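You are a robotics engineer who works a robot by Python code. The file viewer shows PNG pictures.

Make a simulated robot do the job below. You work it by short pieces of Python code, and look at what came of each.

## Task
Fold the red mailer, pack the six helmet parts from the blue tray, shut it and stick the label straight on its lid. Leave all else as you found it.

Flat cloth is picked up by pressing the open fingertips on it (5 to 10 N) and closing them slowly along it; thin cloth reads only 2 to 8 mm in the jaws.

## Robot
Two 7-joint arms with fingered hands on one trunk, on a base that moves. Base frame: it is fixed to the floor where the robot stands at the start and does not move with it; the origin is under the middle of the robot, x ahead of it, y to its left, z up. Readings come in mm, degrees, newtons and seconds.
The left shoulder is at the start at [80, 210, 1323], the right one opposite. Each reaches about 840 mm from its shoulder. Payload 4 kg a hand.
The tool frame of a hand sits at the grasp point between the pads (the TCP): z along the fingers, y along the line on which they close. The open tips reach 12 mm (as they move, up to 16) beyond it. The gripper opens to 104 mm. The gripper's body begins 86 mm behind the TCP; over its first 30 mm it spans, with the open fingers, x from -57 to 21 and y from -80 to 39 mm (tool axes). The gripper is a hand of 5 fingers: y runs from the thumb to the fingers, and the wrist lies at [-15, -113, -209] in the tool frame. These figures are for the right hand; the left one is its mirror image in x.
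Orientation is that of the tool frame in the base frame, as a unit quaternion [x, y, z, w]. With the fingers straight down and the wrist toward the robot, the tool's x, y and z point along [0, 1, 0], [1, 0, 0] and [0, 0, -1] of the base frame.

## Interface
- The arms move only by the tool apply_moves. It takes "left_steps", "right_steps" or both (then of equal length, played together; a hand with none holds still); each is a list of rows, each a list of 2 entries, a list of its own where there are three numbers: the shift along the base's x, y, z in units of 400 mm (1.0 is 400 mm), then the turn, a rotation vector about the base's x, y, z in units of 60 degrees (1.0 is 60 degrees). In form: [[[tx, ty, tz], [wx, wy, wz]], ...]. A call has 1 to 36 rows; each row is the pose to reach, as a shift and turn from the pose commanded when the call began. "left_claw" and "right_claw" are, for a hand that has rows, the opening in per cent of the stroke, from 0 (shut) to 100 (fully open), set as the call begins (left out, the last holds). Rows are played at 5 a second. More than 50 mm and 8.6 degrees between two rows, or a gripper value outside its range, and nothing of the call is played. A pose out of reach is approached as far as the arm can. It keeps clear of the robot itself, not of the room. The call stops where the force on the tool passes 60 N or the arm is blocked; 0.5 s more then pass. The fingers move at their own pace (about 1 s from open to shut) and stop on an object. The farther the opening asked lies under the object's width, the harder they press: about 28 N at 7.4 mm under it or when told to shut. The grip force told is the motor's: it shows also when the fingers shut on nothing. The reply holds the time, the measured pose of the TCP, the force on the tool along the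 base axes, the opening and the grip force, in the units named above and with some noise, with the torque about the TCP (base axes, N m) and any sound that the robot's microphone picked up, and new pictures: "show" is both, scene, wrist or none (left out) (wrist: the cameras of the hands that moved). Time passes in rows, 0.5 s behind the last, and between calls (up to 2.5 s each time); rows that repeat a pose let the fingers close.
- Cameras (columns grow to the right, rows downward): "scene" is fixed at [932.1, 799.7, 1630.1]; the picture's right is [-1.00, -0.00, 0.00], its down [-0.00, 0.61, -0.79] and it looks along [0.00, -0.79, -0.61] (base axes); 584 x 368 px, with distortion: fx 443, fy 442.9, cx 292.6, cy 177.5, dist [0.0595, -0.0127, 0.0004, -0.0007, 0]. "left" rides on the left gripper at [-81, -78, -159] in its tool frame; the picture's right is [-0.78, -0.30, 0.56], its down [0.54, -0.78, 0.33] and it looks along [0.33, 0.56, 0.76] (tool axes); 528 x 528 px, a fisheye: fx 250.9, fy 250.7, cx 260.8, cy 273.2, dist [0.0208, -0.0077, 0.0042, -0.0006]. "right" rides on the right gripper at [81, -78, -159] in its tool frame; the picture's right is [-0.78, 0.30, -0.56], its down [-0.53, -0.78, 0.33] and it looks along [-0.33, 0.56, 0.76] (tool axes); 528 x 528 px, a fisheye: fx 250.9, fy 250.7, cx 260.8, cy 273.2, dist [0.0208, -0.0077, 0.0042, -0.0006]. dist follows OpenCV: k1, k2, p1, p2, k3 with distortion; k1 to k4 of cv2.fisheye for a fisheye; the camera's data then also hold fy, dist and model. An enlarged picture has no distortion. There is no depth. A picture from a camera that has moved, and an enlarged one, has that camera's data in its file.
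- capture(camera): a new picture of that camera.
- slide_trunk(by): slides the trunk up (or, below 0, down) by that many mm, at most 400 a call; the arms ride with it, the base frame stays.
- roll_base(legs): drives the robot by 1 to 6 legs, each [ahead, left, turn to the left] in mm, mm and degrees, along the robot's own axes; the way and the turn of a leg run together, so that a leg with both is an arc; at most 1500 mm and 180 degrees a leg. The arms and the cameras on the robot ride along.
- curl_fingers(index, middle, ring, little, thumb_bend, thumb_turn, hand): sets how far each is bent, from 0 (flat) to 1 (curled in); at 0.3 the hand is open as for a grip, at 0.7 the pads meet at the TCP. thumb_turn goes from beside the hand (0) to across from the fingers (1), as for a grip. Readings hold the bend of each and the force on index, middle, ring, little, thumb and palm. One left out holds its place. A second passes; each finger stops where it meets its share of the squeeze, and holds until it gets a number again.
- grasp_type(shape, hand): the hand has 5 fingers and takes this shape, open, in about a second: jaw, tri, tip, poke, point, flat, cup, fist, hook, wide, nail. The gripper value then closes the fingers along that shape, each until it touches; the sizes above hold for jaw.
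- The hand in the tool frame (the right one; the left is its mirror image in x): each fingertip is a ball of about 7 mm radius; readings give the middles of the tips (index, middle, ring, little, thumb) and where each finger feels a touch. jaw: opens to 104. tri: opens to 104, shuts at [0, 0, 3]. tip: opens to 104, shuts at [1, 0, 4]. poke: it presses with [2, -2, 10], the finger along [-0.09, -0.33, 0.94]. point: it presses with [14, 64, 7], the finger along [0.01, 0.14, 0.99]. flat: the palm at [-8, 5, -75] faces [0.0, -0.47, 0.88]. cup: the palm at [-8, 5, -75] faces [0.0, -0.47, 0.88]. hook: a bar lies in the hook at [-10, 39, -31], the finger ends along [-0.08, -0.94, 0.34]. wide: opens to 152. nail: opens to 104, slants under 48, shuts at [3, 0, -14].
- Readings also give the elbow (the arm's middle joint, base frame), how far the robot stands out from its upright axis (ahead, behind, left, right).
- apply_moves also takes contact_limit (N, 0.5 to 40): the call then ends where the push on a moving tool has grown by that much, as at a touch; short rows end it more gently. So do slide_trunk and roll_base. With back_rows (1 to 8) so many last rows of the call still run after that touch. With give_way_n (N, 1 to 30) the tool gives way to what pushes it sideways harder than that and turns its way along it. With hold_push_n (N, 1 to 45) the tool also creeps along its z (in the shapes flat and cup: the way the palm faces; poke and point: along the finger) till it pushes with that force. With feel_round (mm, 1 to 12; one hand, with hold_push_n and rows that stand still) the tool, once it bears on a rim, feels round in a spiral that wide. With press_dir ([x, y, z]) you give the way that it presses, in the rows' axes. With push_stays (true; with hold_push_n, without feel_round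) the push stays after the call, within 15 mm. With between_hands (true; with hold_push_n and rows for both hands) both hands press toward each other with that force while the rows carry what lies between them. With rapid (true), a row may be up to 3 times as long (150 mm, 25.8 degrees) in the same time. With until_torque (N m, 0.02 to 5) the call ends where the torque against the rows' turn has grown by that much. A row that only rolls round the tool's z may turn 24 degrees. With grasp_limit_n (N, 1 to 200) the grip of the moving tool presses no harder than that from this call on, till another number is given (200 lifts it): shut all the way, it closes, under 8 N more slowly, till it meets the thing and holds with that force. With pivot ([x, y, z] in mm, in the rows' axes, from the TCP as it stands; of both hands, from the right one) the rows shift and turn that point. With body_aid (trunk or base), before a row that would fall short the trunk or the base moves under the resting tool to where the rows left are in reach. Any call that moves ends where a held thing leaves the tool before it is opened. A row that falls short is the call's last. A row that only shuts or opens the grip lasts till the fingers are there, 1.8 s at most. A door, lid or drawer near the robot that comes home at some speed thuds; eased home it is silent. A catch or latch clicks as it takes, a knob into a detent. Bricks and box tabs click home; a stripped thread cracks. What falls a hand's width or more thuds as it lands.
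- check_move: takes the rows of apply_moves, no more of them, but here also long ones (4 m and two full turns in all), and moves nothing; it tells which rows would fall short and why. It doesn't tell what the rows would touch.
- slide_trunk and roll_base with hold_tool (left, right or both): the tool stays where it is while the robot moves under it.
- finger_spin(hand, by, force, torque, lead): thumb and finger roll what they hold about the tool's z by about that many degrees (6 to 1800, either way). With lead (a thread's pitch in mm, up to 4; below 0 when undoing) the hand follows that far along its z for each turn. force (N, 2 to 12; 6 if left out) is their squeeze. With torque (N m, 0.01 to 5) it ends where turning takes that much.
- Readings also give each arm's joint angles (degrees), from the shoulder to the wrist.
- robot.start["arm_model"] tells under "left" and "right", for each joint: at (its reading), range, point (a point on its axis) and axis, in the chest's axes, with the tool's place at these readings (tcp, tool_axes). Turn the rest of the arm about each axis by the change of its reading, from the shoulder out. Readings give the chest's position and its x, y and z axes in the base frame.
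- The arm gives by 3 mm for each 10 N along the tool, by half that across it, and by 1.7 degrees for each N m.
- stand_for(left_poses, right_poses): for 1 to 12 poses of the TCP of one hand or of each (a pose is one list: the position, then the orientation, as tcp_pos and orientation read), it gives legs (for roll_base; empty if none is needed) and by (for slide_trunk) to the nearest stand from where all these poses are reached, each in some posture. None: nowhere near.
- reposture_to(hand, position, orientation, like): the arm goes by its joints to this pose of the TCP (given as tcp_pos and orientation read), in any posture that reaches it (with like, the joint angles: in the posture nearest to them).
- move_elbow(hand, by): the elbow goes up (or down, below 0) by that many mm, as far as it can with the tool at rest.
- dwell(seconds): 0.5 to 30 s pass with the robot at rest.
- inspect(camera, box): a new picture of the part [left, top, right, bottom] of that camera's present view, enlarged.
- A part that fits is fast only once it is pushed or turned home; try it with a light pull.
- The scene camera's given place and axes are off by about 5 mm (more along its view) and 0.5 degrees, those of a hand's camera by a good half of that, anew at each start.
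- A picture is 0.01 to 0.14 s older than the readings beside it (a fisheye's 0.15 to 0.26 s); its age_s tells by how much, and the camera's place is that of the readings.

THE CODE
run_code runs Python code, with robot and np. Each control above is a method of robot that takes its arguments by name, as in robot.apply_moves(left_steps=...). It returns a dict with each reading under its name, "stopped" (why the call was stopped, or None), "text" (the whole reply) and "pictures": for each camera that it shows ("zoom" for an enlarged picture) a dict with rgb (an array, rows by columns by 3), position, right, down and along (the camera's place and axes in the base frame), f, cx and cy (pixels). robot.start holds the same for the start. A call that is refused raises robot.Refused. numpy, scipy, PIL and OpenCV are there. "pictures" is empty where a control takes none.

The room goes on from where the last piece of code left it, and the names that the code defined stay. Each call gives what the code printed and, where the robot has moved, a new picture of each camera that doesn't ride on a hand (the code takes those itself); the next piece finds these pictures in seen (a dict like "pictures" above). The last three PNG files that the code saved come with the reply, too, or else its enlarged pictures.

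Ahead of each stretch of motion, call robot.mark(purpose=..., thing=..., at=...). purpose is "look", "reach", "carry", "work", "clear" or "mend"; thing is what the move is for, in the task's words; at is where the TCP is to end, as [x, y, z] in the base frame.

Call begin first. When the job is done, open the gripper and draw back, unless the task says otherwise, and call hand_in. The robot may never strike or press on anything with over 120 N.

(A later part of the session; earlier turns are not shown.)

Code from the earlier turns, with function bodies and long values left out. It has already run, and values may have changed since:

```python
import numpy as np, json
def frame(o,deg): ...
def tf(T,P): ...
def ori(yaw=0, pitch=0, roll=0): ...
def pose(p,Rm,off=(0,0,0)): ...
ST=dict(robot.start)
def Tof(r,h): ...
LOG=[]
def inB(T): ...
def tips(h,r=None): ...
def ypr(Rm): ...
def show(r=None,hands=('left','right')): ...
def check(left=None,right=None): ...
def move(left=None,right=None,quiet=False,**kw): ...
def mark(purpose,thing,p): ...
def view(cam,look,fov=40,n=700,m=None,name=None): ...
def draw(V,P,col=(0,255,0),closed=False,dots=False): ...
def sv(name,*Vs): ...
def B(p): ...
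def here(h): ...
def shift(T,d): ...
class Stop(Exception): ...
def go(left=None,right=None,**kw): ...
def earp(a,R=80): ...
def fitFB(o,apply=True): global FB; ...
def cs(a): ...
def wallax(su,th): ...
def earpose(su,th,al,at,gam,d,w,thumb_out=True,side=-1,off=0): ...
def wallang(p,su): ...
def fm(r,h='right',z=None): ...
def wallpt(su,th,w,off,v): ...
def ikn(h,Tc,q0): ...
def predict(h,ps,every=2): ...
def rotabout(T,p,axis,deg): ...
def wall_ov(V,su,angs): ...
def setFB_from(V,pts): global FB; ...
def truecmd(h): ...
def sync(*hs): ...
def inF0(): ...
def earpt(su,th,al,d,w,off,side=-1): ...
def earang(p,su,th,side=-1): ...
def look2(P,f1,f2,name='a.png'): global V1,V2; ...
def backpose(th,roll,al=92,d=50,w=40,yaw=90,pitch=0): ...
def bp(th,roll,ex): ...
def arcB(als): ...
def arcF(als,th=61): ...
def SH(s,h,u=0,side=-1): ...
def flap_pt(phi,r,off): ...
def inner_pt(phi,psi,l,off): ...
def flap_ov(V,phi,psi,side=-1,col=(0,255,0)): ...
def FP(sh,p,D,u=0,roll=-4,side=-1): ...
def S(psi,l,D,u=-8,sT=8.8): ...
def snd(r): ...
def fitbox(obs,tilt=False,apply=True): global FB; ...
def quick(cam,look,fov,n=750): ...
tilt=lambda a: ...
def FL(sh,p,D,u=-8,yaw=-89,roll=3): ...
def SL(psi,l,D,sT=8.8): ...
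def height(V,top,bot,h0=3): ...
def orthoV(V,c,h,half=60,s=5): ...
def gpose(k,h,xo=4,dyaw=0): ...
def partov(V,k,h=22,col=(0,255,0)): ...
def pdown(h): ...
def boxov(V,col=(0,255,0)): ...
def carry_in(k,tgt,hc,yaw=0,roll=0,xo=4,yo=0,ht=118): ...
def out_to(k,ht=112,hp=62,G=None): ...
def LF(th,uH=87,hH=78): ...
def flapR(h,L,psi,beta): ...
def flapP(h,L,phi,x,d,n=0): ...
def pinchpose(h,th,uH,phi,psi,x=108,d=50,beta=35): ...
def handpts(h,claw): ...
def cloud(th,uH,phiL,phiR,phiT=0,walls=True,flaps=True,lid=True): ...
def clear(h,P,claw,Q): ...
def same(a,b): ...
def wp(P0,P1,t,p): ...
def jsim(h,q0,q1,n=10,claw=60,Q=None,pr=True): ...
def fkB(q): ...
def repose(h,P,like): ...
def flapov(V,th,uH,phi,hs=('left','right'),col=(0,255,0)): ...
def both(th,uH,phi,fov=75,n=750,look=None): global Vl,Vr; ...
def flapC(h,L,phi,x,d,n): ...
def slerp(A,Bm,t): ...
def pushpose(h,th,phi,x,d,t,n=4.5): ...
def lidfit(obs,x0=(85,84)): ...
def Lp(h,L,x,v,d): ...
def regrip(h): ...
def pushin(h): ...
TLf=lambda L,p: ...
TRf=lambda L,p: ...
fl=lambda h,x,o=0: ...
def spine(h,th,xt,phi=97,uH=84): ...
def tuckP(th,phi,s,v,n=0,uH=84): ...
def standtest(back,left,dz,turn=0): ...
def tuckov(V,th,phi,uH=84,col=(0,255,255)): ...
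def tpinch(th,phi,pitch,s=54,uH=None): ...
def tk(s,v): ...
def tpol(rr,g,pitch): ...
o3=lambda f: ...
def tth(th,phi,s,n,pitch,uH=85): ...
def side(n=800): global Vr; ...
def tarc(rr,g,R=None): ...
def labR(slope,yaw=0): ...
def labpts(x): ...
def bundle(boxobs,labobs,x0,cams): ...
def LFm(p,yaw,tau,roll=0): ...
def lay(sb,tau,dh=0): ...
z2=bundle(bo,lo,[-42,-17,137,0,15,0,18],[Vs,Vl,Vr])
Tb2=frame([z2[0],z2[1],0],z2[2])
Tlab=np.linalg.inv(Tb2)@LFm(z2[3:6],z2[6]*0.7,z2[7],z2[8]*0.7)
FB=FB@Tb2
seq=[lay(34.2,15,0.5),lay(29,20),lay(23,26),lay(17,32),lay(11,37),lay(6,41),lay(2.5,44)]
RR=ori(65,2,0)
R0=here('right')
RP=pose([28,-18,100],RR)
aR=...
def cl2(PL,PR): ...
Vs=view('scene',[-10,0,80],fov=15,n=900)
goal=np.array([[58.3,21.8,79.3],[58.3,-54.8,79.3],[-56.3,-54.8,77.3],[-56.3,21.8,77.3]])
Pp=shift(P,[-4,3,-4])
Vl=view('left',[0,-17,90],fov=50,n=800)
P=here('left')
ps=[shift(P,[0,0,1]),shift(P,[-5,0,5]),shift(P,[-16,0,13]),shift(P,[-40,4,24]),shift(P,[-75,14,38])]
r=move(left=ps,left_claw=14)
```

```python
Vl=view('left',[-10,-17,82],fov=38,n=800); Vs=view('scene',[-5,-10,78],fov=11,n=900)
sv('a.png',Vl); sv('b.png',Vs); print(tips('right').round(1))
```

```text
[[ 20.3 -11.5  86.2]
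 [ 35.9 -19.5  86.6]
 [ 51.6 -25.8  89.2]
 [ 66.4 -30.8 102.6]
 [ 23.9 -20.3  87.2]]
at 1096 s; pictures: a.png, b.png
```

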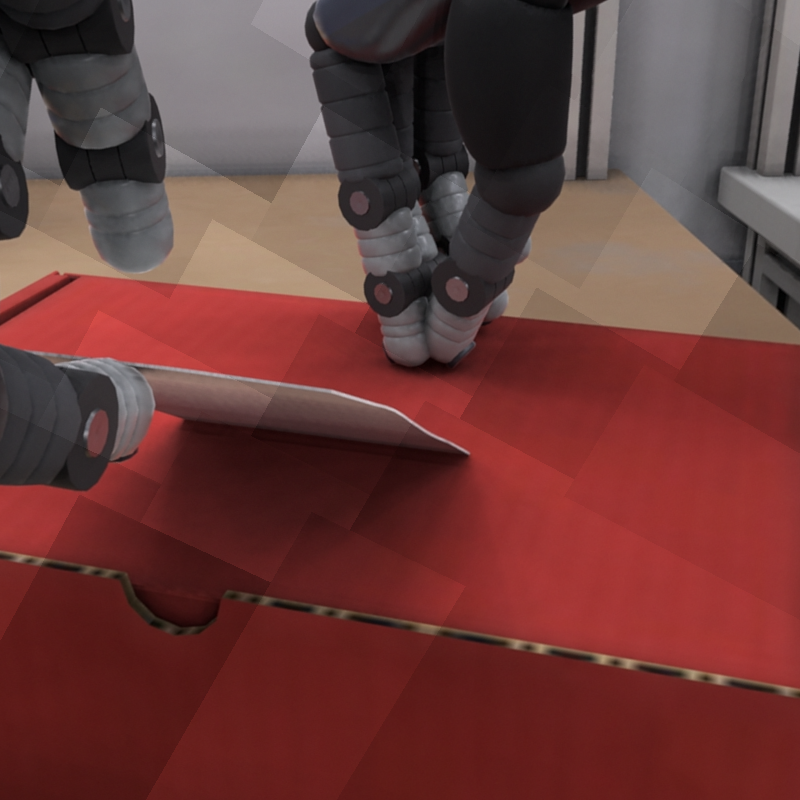

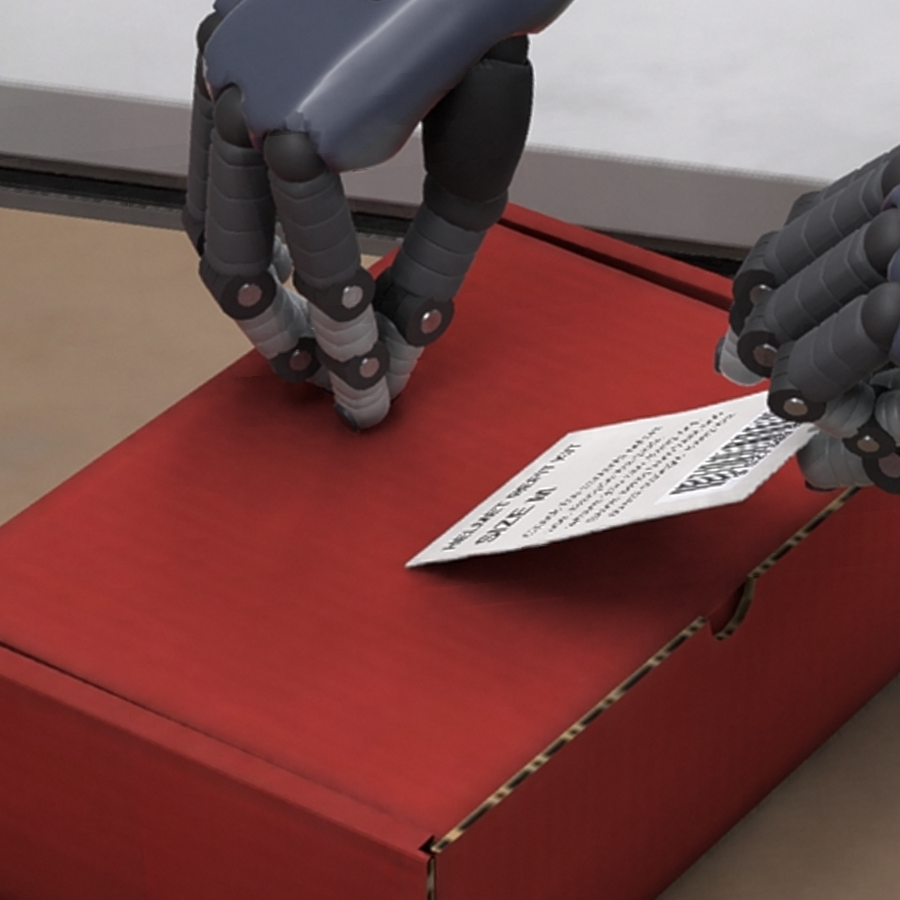

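```python
print(ST['text'][:1500])
Vl=view('left',[-40,-17,95],fov=70,n=900); Vs=view('scene',[-20,0,80],fov=17,n=1000); Vr=view('right',[-50,-10,95],fov=85,n=900)
for V in (Vl,Vs,Vr): draw(V,np.array([[-87,-132.5,79],[85,-132.5,79],[85,132.5,79],[-87,132.5,79]]),closed=True)
sv('a.png',Vl); sv('b.png',Vs); sv('c.png',Vr)
```

```text
time: 1095.8
left_tcp_pos: [672.4, -135.1, 1020.0]
left_orientation: [0.818, 0.416, 0.134, 0.375]
left_ft_force: [0.2, 0.6, 0.6]
left_wrist_torque: [0.01, 0.01, 0.0]
left_finger_gap: 17.8
left_grasp_force: 0.1
left_shape: tip
left_bend: [0.64, 0.93, 0.95, 0.96, 0.63, 1.0]
left_finger forces: [0.0, 0.0, 0.0, 0.0, 0.9, 0.0]
left_fingertips: [[-0.1, 14.6, 3.2], [7.6, -3.4, -47.3], [24.9, -7.5, -55.7], [36.0, -9.9, -62.0], [-0.5, -17.0, 3.0]]
left_touch: [-, -, -, -, [-1.2, -10.2, 1.6]]
left_joint angles: [-92.8, 1.2, 39.5, 95.8, -76.4, -49.4, 80.8]
left_elbow: [485.1, 317.8, 1024.2]
right_tcp_pos: [759.2, -248.5, 968.4]
right_orientation: [0.581, 0.813, 0.016, 0.019]
right_ft_force: [-1.0, 1.0, 8.3]
right_still pressing with: 8
right_wrist_torque: [0.04, 0.05, -0.02]
right_finger_gap: 0.2
right_grasp_force: 9.9
right_shape: jaw
right_bend: [0.69, 0.71, 0.71, 0.71, 0.72, 1.0]
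right_finger forces: [0.0, 0.1, 0.1, 0.0, 0.0, 0.0]
right_fingertips: [[6.5, 2.6, 3.7], [-11.0, 2.0, 3.5], [-27.9, 3.1, 1.2], [-43.6, 5.4, -11.9], [-0.5, -3.7, 2.5]]
right_joint angles: [22.0, 45.2, -42.0, 64.4, 52.6, -67.6, -39.5]
right_elbow: [361.6, -223.5, 1102.4]
left joints allow a turn about the tool's z of: [30.0, -200.0]
trunk travel left (down, up): [-701.0, 139.0]
robot x, y, heading: [310.4, 171.1, -33.3]
stands out: [669.0, 270.0, 285.0, 367.0]
chest position: [308.6, 170.8, 1326.6]
chest axes: [[0.8354, -0.5496, -0.0011], [0.5496, 0.8354, 0.0006], [0.0006, -0.001, 1.0]]
at 1096 s; pictures: a.png, b.png, c.png
```

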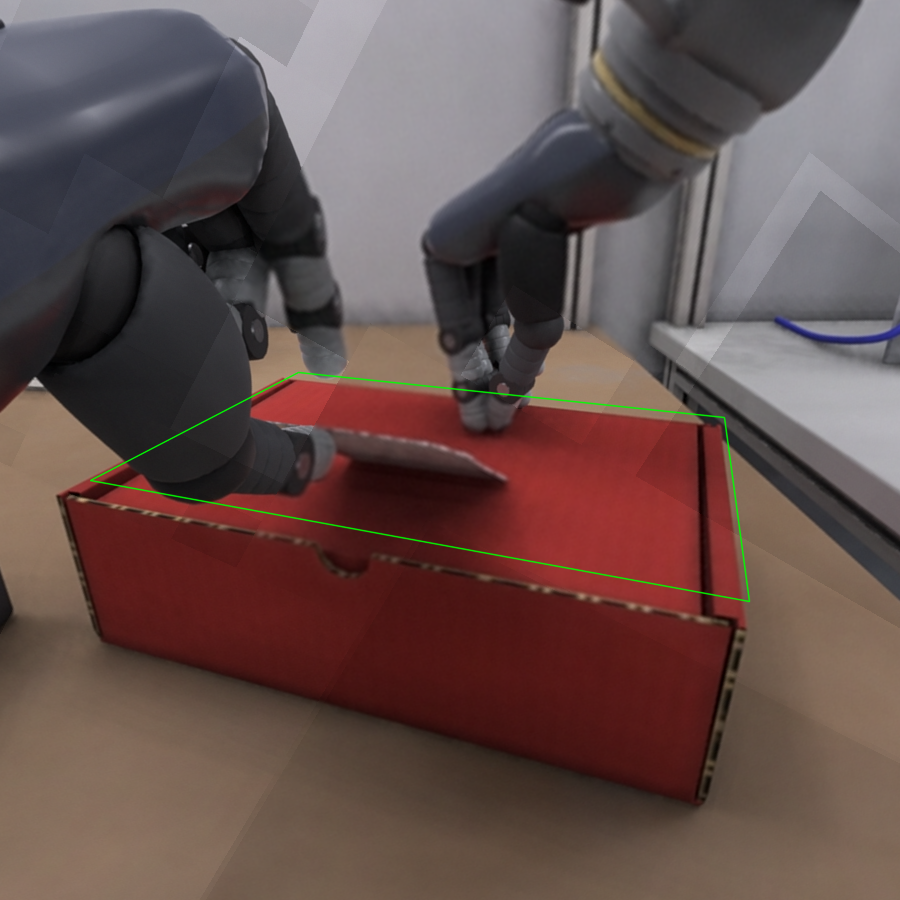

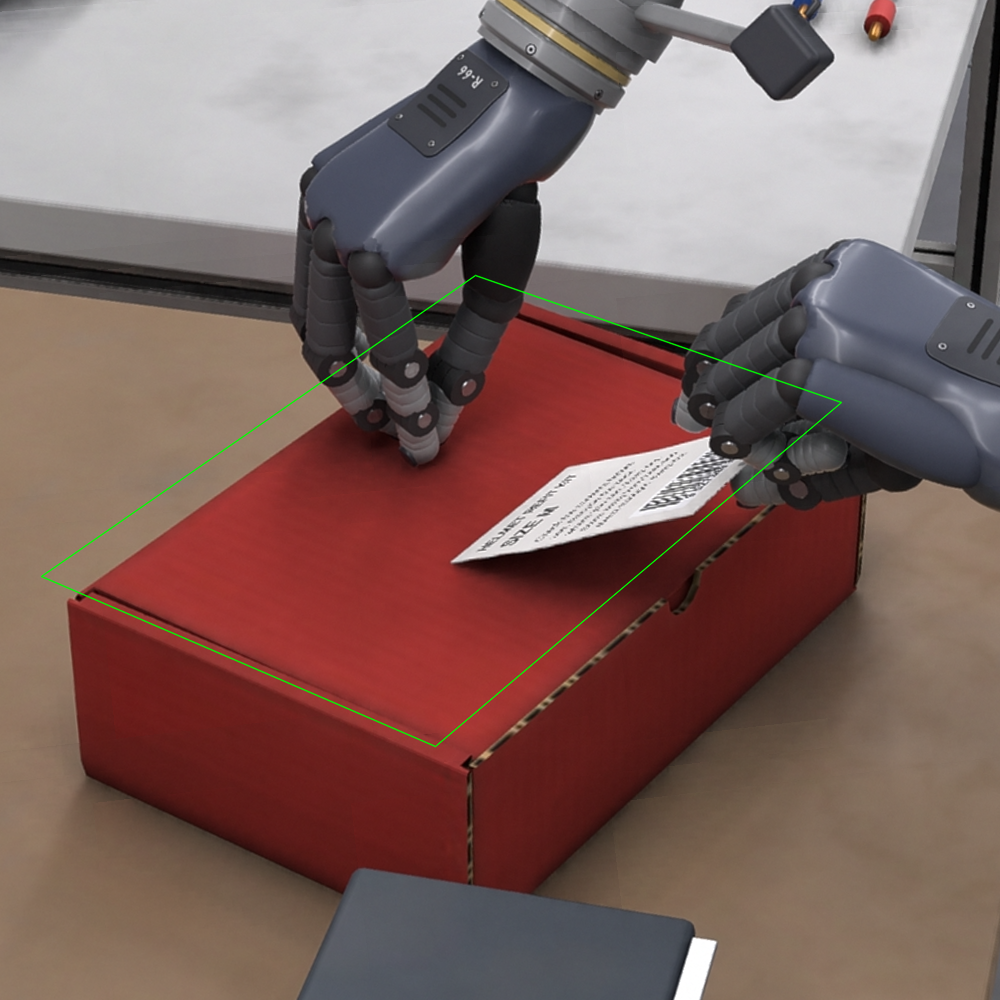

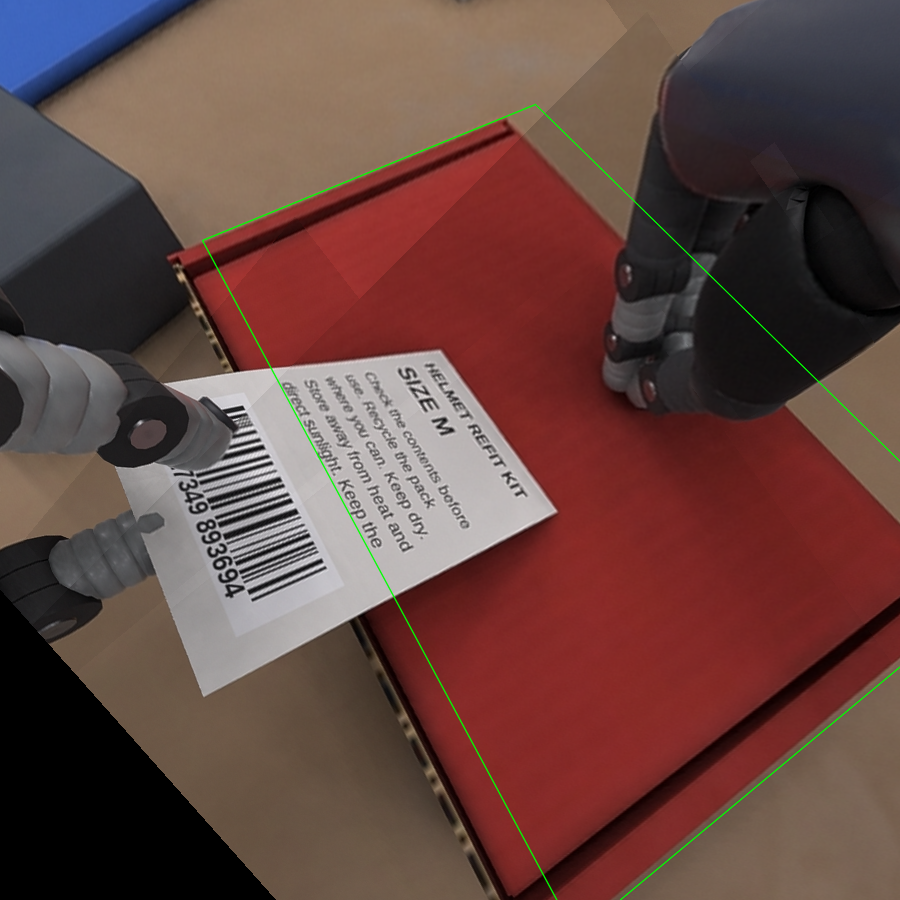

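```python
bo=[(Vs,(85,132.5,79),(68,602)),(Vs,(84,132.5,0),(85,776)),(Vs,(-87,132.5,79),(469,770)),(Vs,(-85.5,-132.5,0),(858,587)),
    (Vl,(-87,-132.5,79),(747,631)),(Vl,(85,-132.5,79),(720,425)),(Vl,(-87,132.5,79),(56,497)),(Vl,(-85.5,132.5,0),(102,641)),(Vl,(-85.5,-132.5,0),(703,805)),
    (Vr,(-87,132.5,79),(168,258)),(Vr,(85,132.5,79),(507,120))]
lo=[(Vl,'nearR',(425,441)),(Vl,'farR',(510,482)),(Vl,'hingeR',(470,455)),(Vs,'nearL',(695,514)),(Vs,'farL',(452,563)),(Vs,'farR',(567,467)),
    (Vr,'nearR',(203,696)),(Vr,'farR',(557,511)),(Vr,'farL',(441,349))]
z3=bundle(bo,lo,[-125,-5,135,0,30,0,0],[Vs,Vl,Vr])
Tb3=frame([z3[0],z3[1],0],z3[2]); D={k:tf(np.linalg.inv(Tb3),p) for k,p in labpts(z3[3:10]).items()}
for k,p in D.items(): print(k,p.round(1))
print(tf(np.linalg.inv(Tb3),tips('left')[[0,4]]).round(1))
for l in LOG[-12:]: print(l['time'],l.get('left_finger forces'),l.get('left_finger_gap'),l.get('right_finger forces'),l.get('right_ft_force'),[ (k,l[k]) for k in l if 'sound' in k])
V1=view('right',tips('left')[4],fov=35,n=700); V2=view('left',tips('left')[4],fov=22,n=700); sv('a.png',V1,V2)
```

```text
box [-16.    2.1   0.1] label [-125.4   -2.7  134.5    0.8   27.7   -0.1    3.8] rel yaw 0.64 +- 0.37 rms 0.67
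cams [ 0.   0.1  0.2  0.  -0.8  0.1 -0.2  0.1 -0.1 -1.3 -0.1 -0.  -0.   0.2 -0.1  0.8  1.2  1.3]
nearL [-109.8   33.8  134.4]
nearR [-108.9  -42.8  134.6]
hingeL [-77.9  34.2 117.7]
hingeR [-77.  -42.4 117.8]
farL [-10.9  34.9  76.7]
farR [-10.  -41.7  76.8]
[[ -88.7   -0.1  149.9]
 [-110.    -5.4  127.2]]
938.3 [0.1, 0.0, 0.0, 0.1, 0.0, 0.1] 97.3 [0.0, 0.1, 0.1, 0.1, 0.1, 0.1] [0.5, -0.4, 0.0] []
939.5 [0.0, 0.1, 0.1, 0.1, 0.0, 0.0] 38.6 [0.1, 0.0, 0.0, 0.1, 0.1, 0.0] [0.0, -0.1, -0.7] []
942.4 [0.0, 0.0, 0.0, 0.0, 0.0, 0.1] 29.7 [0.1, 0.0, 0.1, 0.0, 0.0, 0.1] [-0.6, 0.2, -0.3] []
960.8 [0.0, 0.0, 0.0, 0.0, 0.0, 0.0] 29.7 [0.1, 0.1, 0.0, 0.1, 0.0, 0.0] [0.4, 0.2, -0.8] []
962.4 [10.1, 0.0, 0.1, 0.0, 2.1, 0.1] 0.2 [0.0, 0.0, 0.0, 0.0, 0.1, 0.0] [-0.3, -0.3, 0.0] []
977.8 [12.4, 0.0, 0.0, 0.1, 9.9, 0.0] 0.2 [0.0, 0.1, 0.1, 0.1, 0.0, 0.1] [0.2, -0.2, -0.1] []
999.7 [10.9, 0.0, 0.0, 0.0, 10.6, 0.1] 0.2 [0.0, 0.1, 0.1, 0.0, 0.1, 0.0] [-0.8, 1.1, -0.7] []
1025.5 [10.9, 0.1, 0.0, 0.0, 10.6, 0.0] 0.2 [0.1, 0.0, 0.0, 0.0, 0.0, 0.0] [0.5, 0.0, 0.2] []
1050.0 [10.9, 0.0, 0.0, 0.0, 10.6, 0.1] 0.2 [0.1, 0.0, 0.1, 0.0, 0.1, 0.0] [0.7, 0.3, -0.2] []
1077.4 [11.2, 0.0, 0.0, 0.0, 11.0, 0.0] 0.2 [0.0, 0.0, 0.0, 0.0, 0.0, 0.0] [0.2, 0.1, -0.4] []
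1093.6 [10.5, 0.0, 0.0, 0.0, 10.5, 0.1] 0.2 [0.0, 0.0, 0.0, 0.0, 14.4, 0.1] [-1.9, -0.6, 6.6] []
1095.8 [0.0, 0.0, 0.0, 0.0, 0.9, 0.0] 17.8 [0.0, 0.1, 0.1, 0.0, 0.0, 0.0] [-1.0, 1.0, 8.3] []
at 1096 s; pictures: a.png
```

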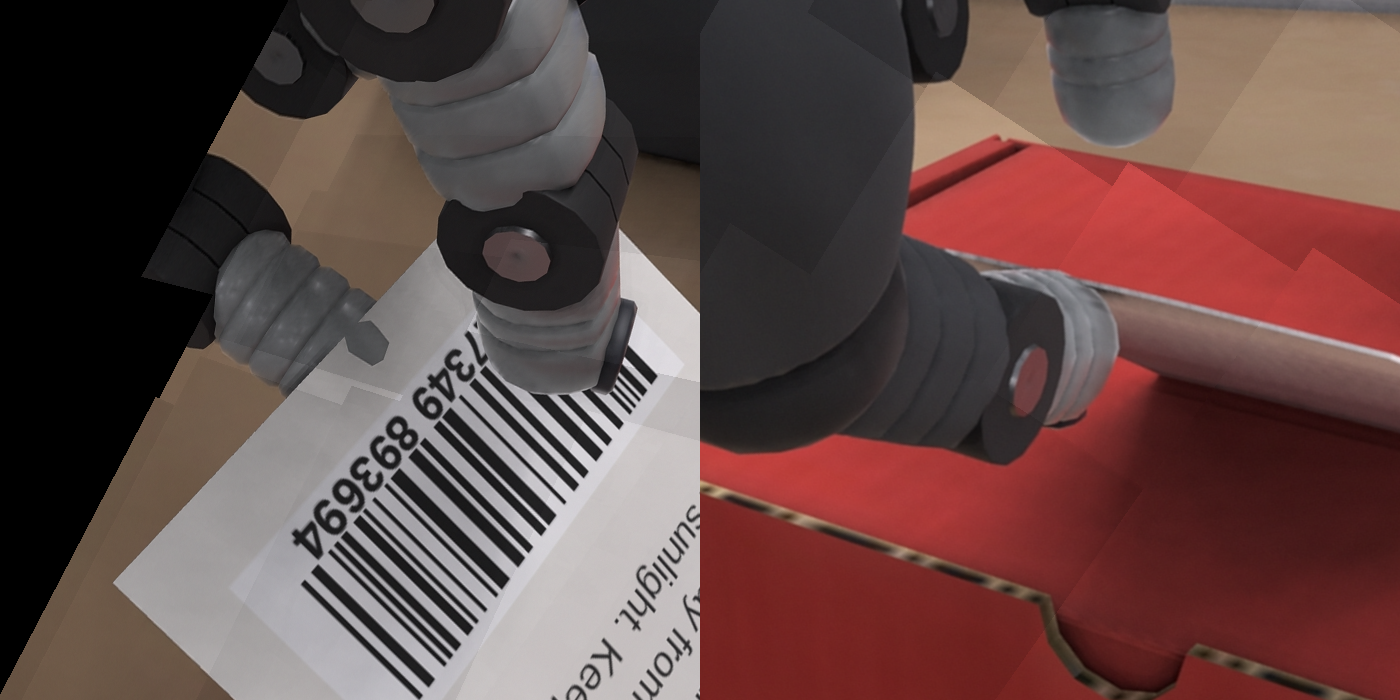

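```python
FB_old=FB.copy()
FB=FB@Tb3
print(FB)
```

```text
[[   0.7    0.7    0.   744.3]
 [  -0.7    0.7    0.  -205.9]
 [   0.     0.     1.   878.5]
 [   0.     0.     0.     1. ]]
at 1096 s; pictures: none, as the robot has not moved
```

```python
np.set_printoptions(precision=1,suppress=True,linewidth=200)
show(ST)
print(ST['text'])
print(tips('left')); print(tips('right'))
pt=tf(FB,np.array([-80,-4,115.]))
Vs=view('scene',pt,fov=16,n=700)
Vl=view('left',pt,fov=50,n=700)
Vr=view('right',pt,fov=50,n=700)
sv('a.png',Vs); sv('b.png',Vl); sv('c.png',Vr)
```

```text
t 1095.8 stopped: None []
  left tcp [-100.9   -2.4  141.5] ypr [ 7.5 46.7 -5.3] F [-0.3  0.6  0.6] gap 17.8 grip 0.1 ff [0.0, 0.0, 0.0, 0.0, 0.9, 0.0] q [-92.8, 1.2, 39.5, 95.8, -76.4, -49.4, 80.8]
  right tcp [ 41.  -19.   89.9] ypr [64.8  2.8 -0.7] F [-1.4 -0.   8.3] gap 0.2 grip 9.9 ff [0.0, 0.1, 0.1, 0.0, 0.0, 0.0] q [22.0, 45.2, -42.0, 64.4, 52.6, -67.6, -39.5]
time: 1095.8
left_tcp_pos: [672.4, -135.1, 1020.0]
left_orientation: [0.818, 0.416, 0.134, 0.375]
left_ft_force: [0.2, 0.6, 0.6]
left_wrist_torque: [0.01, 0.01, 0.0]
left_finger_gap: 17.8
left_grasp_force: 0.1
left_shape: tip
left_bend: [0.64, 0.93, 0.95, 0.96, 0.63, 1.0]
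left_finger forces: [0.0, 0.0, 0.0, 0.0, 0.9, 0.0]
left_fingertips: [[-0.1, 14.6, 3.2], [7.6, -3.4, -47.3], [24.9, -7.5, -55.7], [36.0, -9.9, -62.0], [-0.5, -17.0, 3.0]]
left_touch: [-, -, -, -, [-1.2, -10.2, 1.6]]
left_joint angles: [-92.8, 1.2, 39.5, 95.8, -76.4, -49.4, 80.8]
left_elbow: [485.1, 317.8, 1024.2]
right_tcp_pos: [759.2, -248.5, 968.4]
right_orientation: [0.581, 0.813, 0.016, 0.019]
right_ft_force: [-1.0, 1.0, 8.3]
right_still pressing with: 8
right_wrist_torque: [0.04, 0.05, -0.02]
right_finger_gap: 0.2
right_grasp_force: 9.9
right_shape: jaw
right_bend: [0.69, 0.71, 0.71, 0.71, 0.72, 1.0]
right_finger forces: [0.0, 0.1, 0.1, 0.0, 0.0, 0.0]
right_fingertips: [[6.5, 2.6, 3.7], [-11.0, 2.0, 3.5], [-27.9, 3.1, 1.2], [-43.6, 5.4, -11.9], [-0.5, -3.7, 2.5]]
right_joint angles: [22.0, 45.2, -42.0, 64.4, 52.6, -67.6, -39.5]
right_elbow: [361.6, -223.5, 1102.4]
left joints allow a turn about the tool's z of: [30.0, -200.0]
trunk travel left (down, up): [-701.0, 139.0]
robot x, y, heading: [310.4, 171.1, -33.3]
stands out: [669.0, 270.0, 285.0, 367.0]
chest position: [308.6, 170.8, 1326.6]
chest axes: [[0.8354, -0.5496, -0.0011], [0.5496, 0.8354, 0.0006], [0.0006, -0.001, 1.0]]
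[[ -88.7   -0.1  149.9]
 [-138.7    3.1  170.6]
 [-149.8   19.2  171.8]
 [-157.4   29.6  173.3]
 [-110.    -5.4  127.2]]
[[ 36.3 -13.7  86.2]
 [ 51.9 -21.8  86.6]
 [ 67.6 -28.1  89.2]
 [ 82.3 -33.2 102.6]
 [ 39.9 -22.5  87.2]]
at 1096 s; pictures: a.png, b.png, c.png
```

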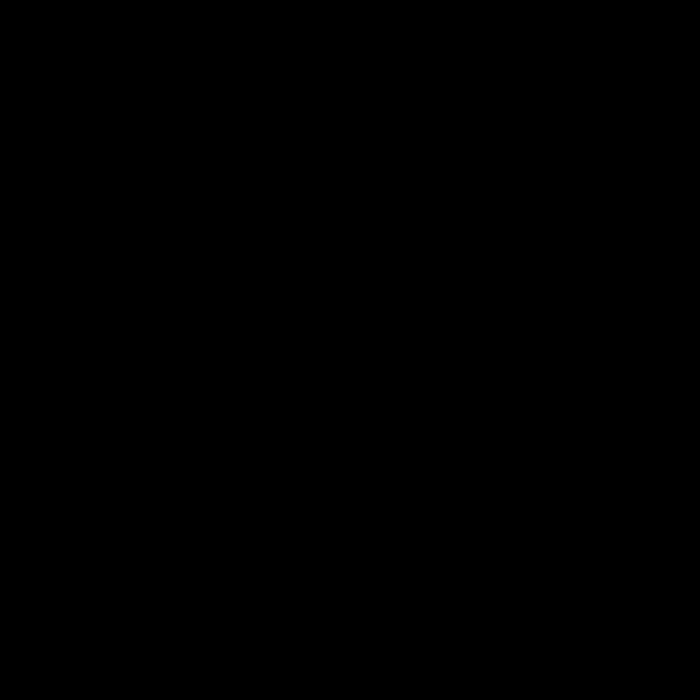

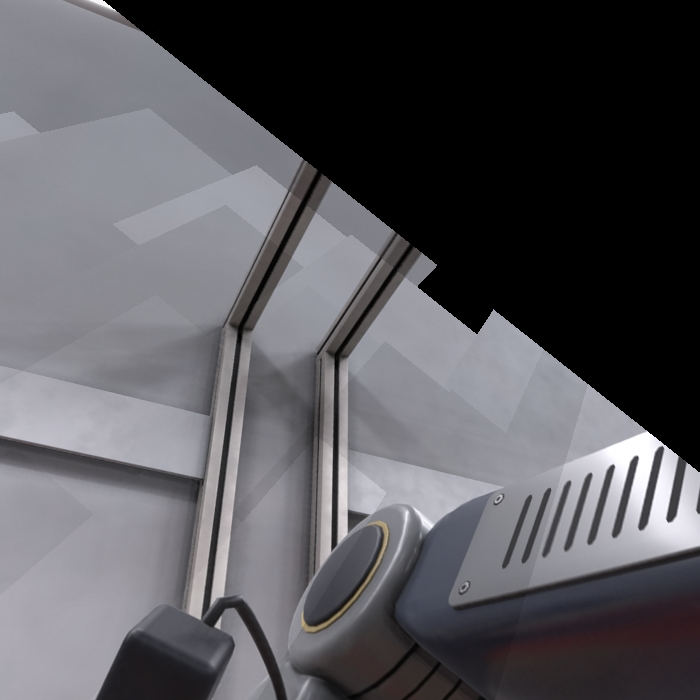

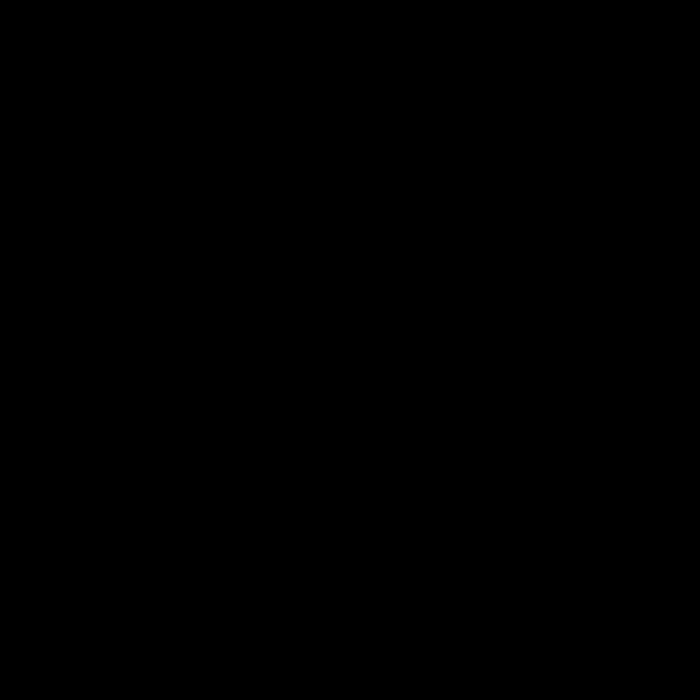

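```python
pt=np.array([-70,-4,110.])
Vs=view('scene',pt,fov=16,n=700)
Vl=view('left',pt,fov=50,n=700)
Vr=view('right',pt,fov=50,n=700)
sv('a.png',Vs); sv('b.png',Vl); sv('c.png',Vr)
for V in (Vs,Vl,Vr): print(B(V['position']))
```

```text
[-590.4  837.8  749.1]
[-258.5  -98.5  203.2]
[-64.7 -62.6 237.8]
at 1096 s; pictures: a.png, b.png, c.png
```

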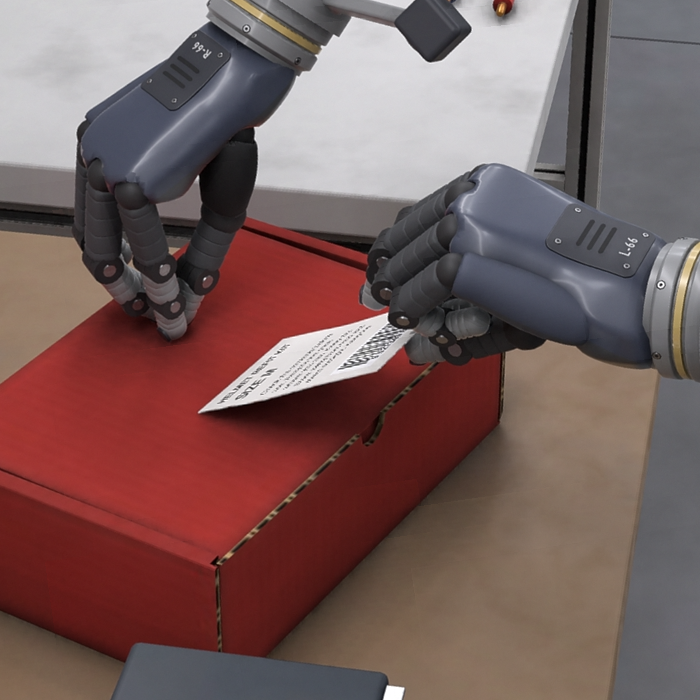

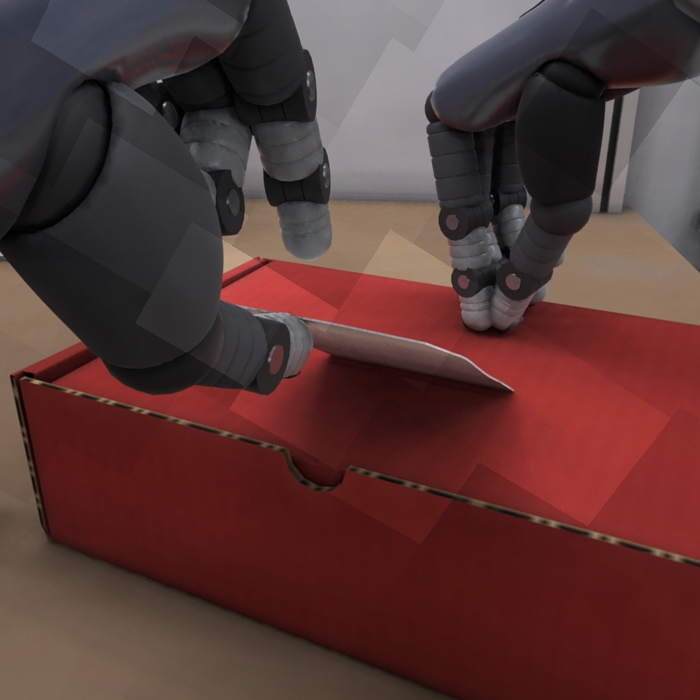

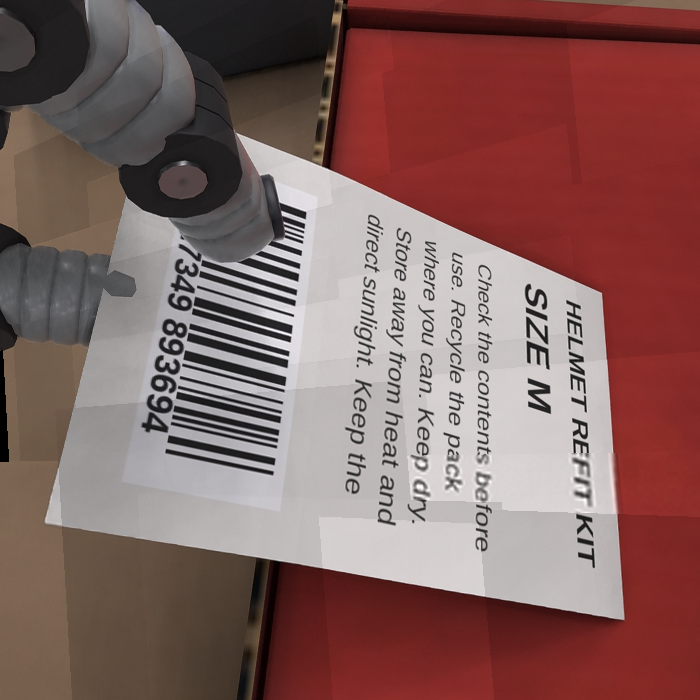

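```python
for r in LOG[-9:]:
    print('-----',r.get('time'),r.get('stopped'))
    for h in ('left','right'):
        if h+'_tcp_pos' in r:
            T=inB(Tof(r,h)); print(' ',h,T[:3,3],ypr(T[:3,:3]),'F',FB[:3,:3].T@np.array(r[h+'_ft_force']),'gap',r.get(h+'_finger_gap'),'grip',r.get(h+'_grasp_force'),r.get(h+'_finger forces'),r.get(h+'_touch'))
    print([ (k,r[k]) for k in r if not k.startswith(('left','right','chest','text','time','stopped','robot','stands','trunk'))])
pt=np.array([-106,-5,130.])
Vl2=view('left',pt,fov=18,n=700)
Vr2=view('right',pt,fov=25,n=700)
Vs2=view('scene',pt,fov=5,n=700)
sv('a.png',Vs2); sv('b.png',Vl2); sv('c.png',Vr2)
```

```text
----- 960.8 None
  left [-229.7  193.6   77.3] [21.5 78.  -0. ] F [-0.6  0.1 -0.2] gap 29.7 grip 0.1 [0.0, 0.0, 0.0, 0.0, 0.0, 0.0] None
  right [  67.1 -113.7  137.8] [56.7  5.4 -0.6] F [ 0.1  0.4 -0.8] gap 0.2 grip 10.0 [0.1, 0.1, 0.0, 0.1, 0.0, 0.0] None
[]
----- 962.4 None
  left [-231.  194.   79.] [21.8 78.  -0. ] F [0.8 0.2 2.2] gap 0.2 grip 11.6 [10.1, 0.0, 0.1, 0.0, 2.1, 0.1] [[-3.0, -1.2, 5.0], None, None, None, [0.6, -2.6, 1.9]]
  right [  67.  -113.8  137.7] [56.8  5.4 -0.4] F [ 0.  -0.4  0. ] gap 0.2 grip 9.5 [0.0, 0.0, 0.0, 0.0, 0.1, 0.0] None
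[]
----- 977.8 stopped in row 4 (left hand): the force on the tool changed by as much as was asked; the commanded pose now lies on the row's line, as far along as the tool got
  left [-232.   194.1   81.5] [21.5 78.  -0. ] F [-1.9  0.2  1.7] gap 0.2 grip 12.1 [12.4, 0.0, 0.0, 0.1, 9.9, 0.0] [[-2.4, -2.6, 4.0], None, None, None, [-0.9, -2.4, 1.3]]
  right [  66.1 -113.   137.8] [56.8  5.4 -0.4] F [ 0.3  0.  -0.1] gap 0.2 grip 9.8 [0.0, 0.1, 0.1, 0.1, 0.0, 0.1] None
[]
----- 999.7 None
  left [-237.8  191.5  126.5] [21.4 77.8  0. ] F [-0.1 -0.  -0.4] gap 0.2 grip 11.2 [10.9, 0.0, 0.0, 0.0, 10.6, 0.1] [[-0.8, -2.2, 3.7], None, None, None, [-1.2, -1.4, 2.3]]
  right [  66.9 -114.2  139.1] [56.7  5.4 -0.6] F [-1.3  0.2 -0.7] gap 0.2 grip 9.8 [0.0, 0.1, 0.1, 0.0, 0.1, 0.0] None
[]
----- 1025.5 None
  left [-36.2 -22.  174. ] [ 5.5 75.4 -8. ] F [-0.5  0.1  0.2] gap 0.2 grip 11.9 [10.9, 0.1, 0.0, 0.0, 10.6, 0.0] [[-2.0, -1.5, 3.4], None, None, None, [-1.2, -1.8, 2.1]]
  right [  67.  -115.7  137.8] [56.8  5.6 -0.4] F [0.3 0.4 0.2] gap 0.2 grip 9.7 [0.1, 0.0, 0.0, 0.0, 0.0, 0.0] None
[]
----- 1050.0 None
  left [-19.3 -15.7 137.4] [ 4.  75.5 -8.7] F [-0.5  0.2  0.7] gap 0.2 grip 12.1 [10.9, 0.0, 0.0, 0.0, 10.6, 0.1] [[-0.5, -2.6, 3.6], None, None, None, [-1.8, -2.0, 2.9]]
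  right [  67.1 -115.7  137.8] [56.8  5.6 -0.4] F [ 0.3  0.7 -0.2] gap 0.2 grip 9.8 [0.1, 0.0, 0.1, 0.0, 0.1, 0.0] None
[]
----- 1077.4 None
  left [-26.8 -17.  105.6] [ 7.6 46.4 -5.4] F [0.7 0.9 1. ] gap 0.2 grip 12.6 [11.2, 0.0, 0.0, 0.0, 11.0, 0.0] [[-0.9, -3.0, 3.3], None, None, None, [-1.2, -2.1, 3.6]]
  right [ 42.9 -23.4  98.7] [64.8  2.6 -0.5] F [ 0.1  0.2 -0.4] gap 0.2 grip 10.2 [0.0, 0.0, 0.0, 0.0, 0.0, 0.0] None
[]
----- 1093.6 None
  left [-26.2 -18.1 105.5] [ 7.6 46.5 -5.3] F [ 0.6 -0.2  0.3] gap 0.2 grip 11.6 [10.5, 0.0, 0.0, 0.0, 10.5, 0.1] [[-1.7, -2.0, 3.4], None, None, None, [-1.6, -2.4, 3.4]]
  right [ 41.6 -19.6  89.9] [64.8  2.7 -0.6] F [-0.9 -1.8  6.6] gap 0.2 grip 10.0 [0.0, 0.0, 0.0, 0.0, 14.4, 0.1] [None, None, None, None, [1.3, -4.2, 7.1]]
[]
----- 1095.8 None
  left [-100.9   -2.4  141.5] [ 7.5 46.7 -5.3] F [-0.3  0.6  0.6] gap 17.8 grip 0.1 [0.0, 0.0, 0.0, 0.0, 0.9, 0.0] [None, None, None, None, [-1.2, -10.2, 1.6]]
  right [ 41.  -19.   89.9] [64.8  2.8 -0.7] F [-1.4 -0.   8.3] gap 0.2 grip 9.9 [0.0, 0.1, 0.1, 0.0, 0.0, 0.0] None
[]
at 1096 s; pictures: a.png, b.png, c.png
```

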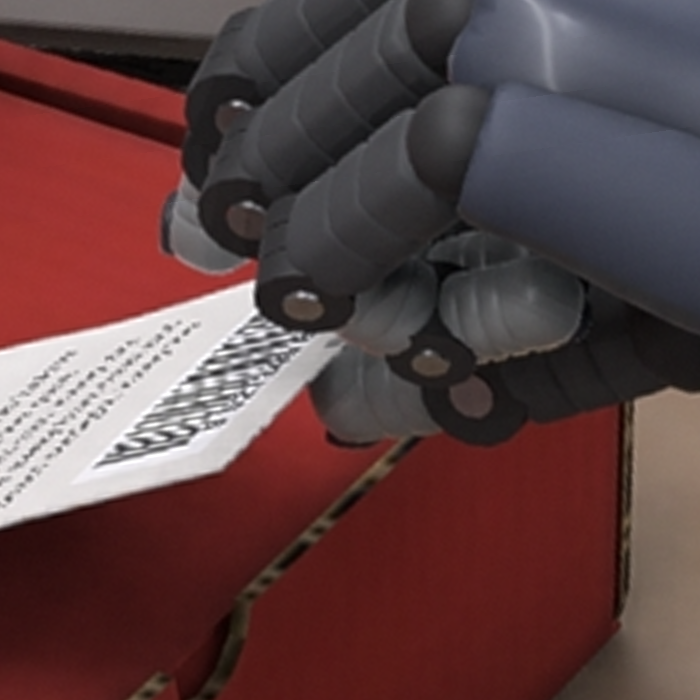

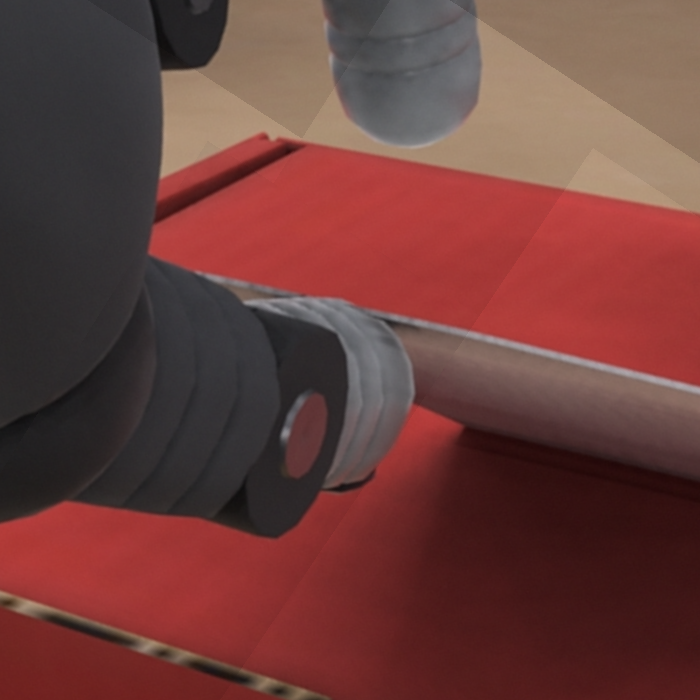

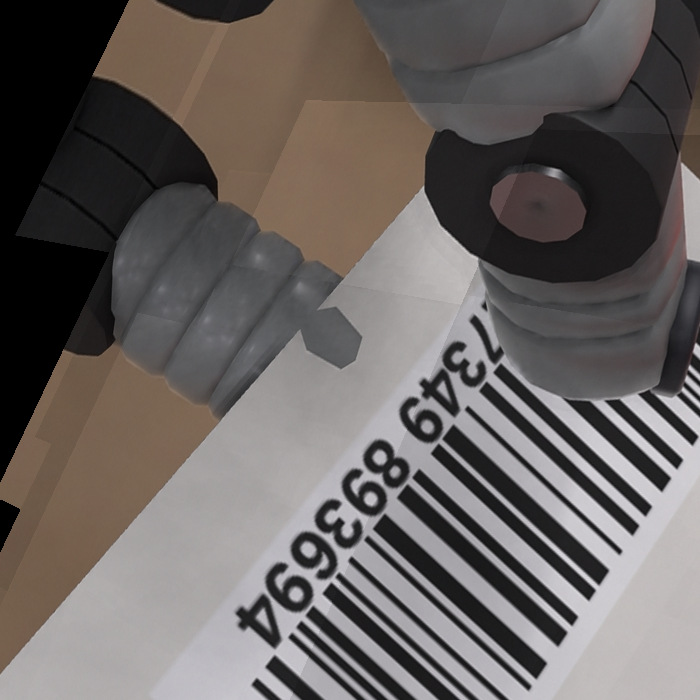

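```python
import linecache
ks=[k for k in linecache.cache.keys() if not k.startswith('/usr')]
sync('left')
P=here('left'); print(P[:3,3],ypr(P[:3,:3]))
mark('mend','label',P)
r=move(left=[P,P],left_claw=0,grasp_limit_n=12); snd(r); print(r.get('left_touch'), r.get('left_fingertips')); show(r,['right'])
```

```text
[-102.    -2.6  143.2] [ 7.5 46.6 -4.6]
t 1097.8 stopped: None []
  left tcp [-100.9   -2.3  141.6] ypr [ 7.5 46.7 -5.3] F [ 0.2  0.2 -0.1] gap 1.3 grip 11.6 ff [6.3, 0.0, 0.1, 0.0, 9.3, 0.1] q [-92.8, 1.2, 39.5, 95.8, -76.4, -49.4, 80.8]
SOUND: []
[[-5.1, -5.4, 2.9], None, None, None, [-2.8, -4.1, 1.5]] [[-9.0, -1.2, 3.7], [8.8, -4.0, -56.4], [24.1, -6.7, -62.7], [36.0, -7.2, -69.1], [0.3, -7.1, 0.4]]
t 1097.8 stopped: None []
  right tcp [ 41.  -19.   89.9] ypr [64.8  2.8 -0.7] F [-1.  -1.2  8.5] gap 0.2 grip 9.5 ff [0.0, 0.1, 0.0, 0.1, 0.0, 0.0] q [22.0, 45.2, -42.0, 64.4, 52.6, -67.6, -39.5]
at 1098 s; pictures: scene
```

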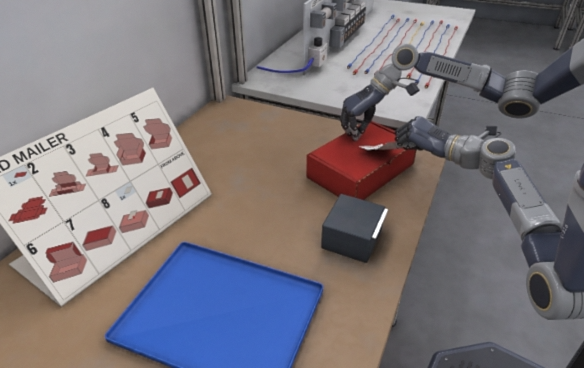

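```python
pt=np.array([-60,-4,110.])
Vs=view('scene',np.array([-20,0,70.]),fov=17,n=900)
Vl=view('left',pt,fov=50,n=800)
Vr=view('right',pt,fov=60,n=800)
sv('a.png',Vs); sv('b.png',Vl); sv('c.png',Vr)
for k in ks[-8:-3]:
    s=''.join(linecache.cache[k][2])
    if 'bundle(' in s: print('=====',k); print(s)
```

```text
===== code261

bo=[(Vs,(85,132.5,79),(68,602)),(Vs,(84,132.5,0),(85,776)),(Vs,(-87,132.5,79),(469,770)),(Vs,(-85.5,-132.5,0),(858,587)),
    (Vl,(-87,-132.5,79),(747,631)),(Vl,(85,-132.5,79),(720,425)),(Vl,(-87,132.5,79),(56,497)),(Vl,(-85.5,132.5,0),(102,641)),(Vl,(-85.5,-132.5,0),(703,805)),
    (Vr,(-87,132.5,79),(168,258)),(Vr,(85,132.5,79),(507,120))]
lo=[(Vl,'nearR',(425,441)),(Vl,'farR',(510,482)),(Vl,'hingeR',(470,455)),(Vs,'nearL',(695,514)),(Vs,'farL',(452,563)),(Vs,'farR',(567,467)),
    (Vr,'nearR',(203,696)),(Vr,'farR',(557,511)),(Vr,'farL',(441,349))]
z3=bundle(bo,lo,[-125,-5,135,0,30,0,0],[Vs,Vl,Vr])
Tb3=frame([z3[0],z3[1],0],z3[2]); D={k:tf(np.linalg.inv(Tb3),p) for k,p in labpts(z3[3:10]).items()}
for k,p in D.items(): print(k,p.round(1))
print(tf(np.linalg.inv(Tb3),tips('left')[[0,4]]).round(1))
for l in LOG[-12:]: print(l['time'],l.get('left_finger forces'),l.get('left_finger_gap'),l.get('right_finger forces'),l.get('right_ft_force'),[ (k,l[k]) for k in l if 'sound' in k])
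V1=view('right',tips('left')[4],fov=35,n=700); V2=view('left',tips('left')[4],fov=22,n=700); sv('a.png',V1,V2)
at 1098 s; pictures: a.png, b.png, c.png
```

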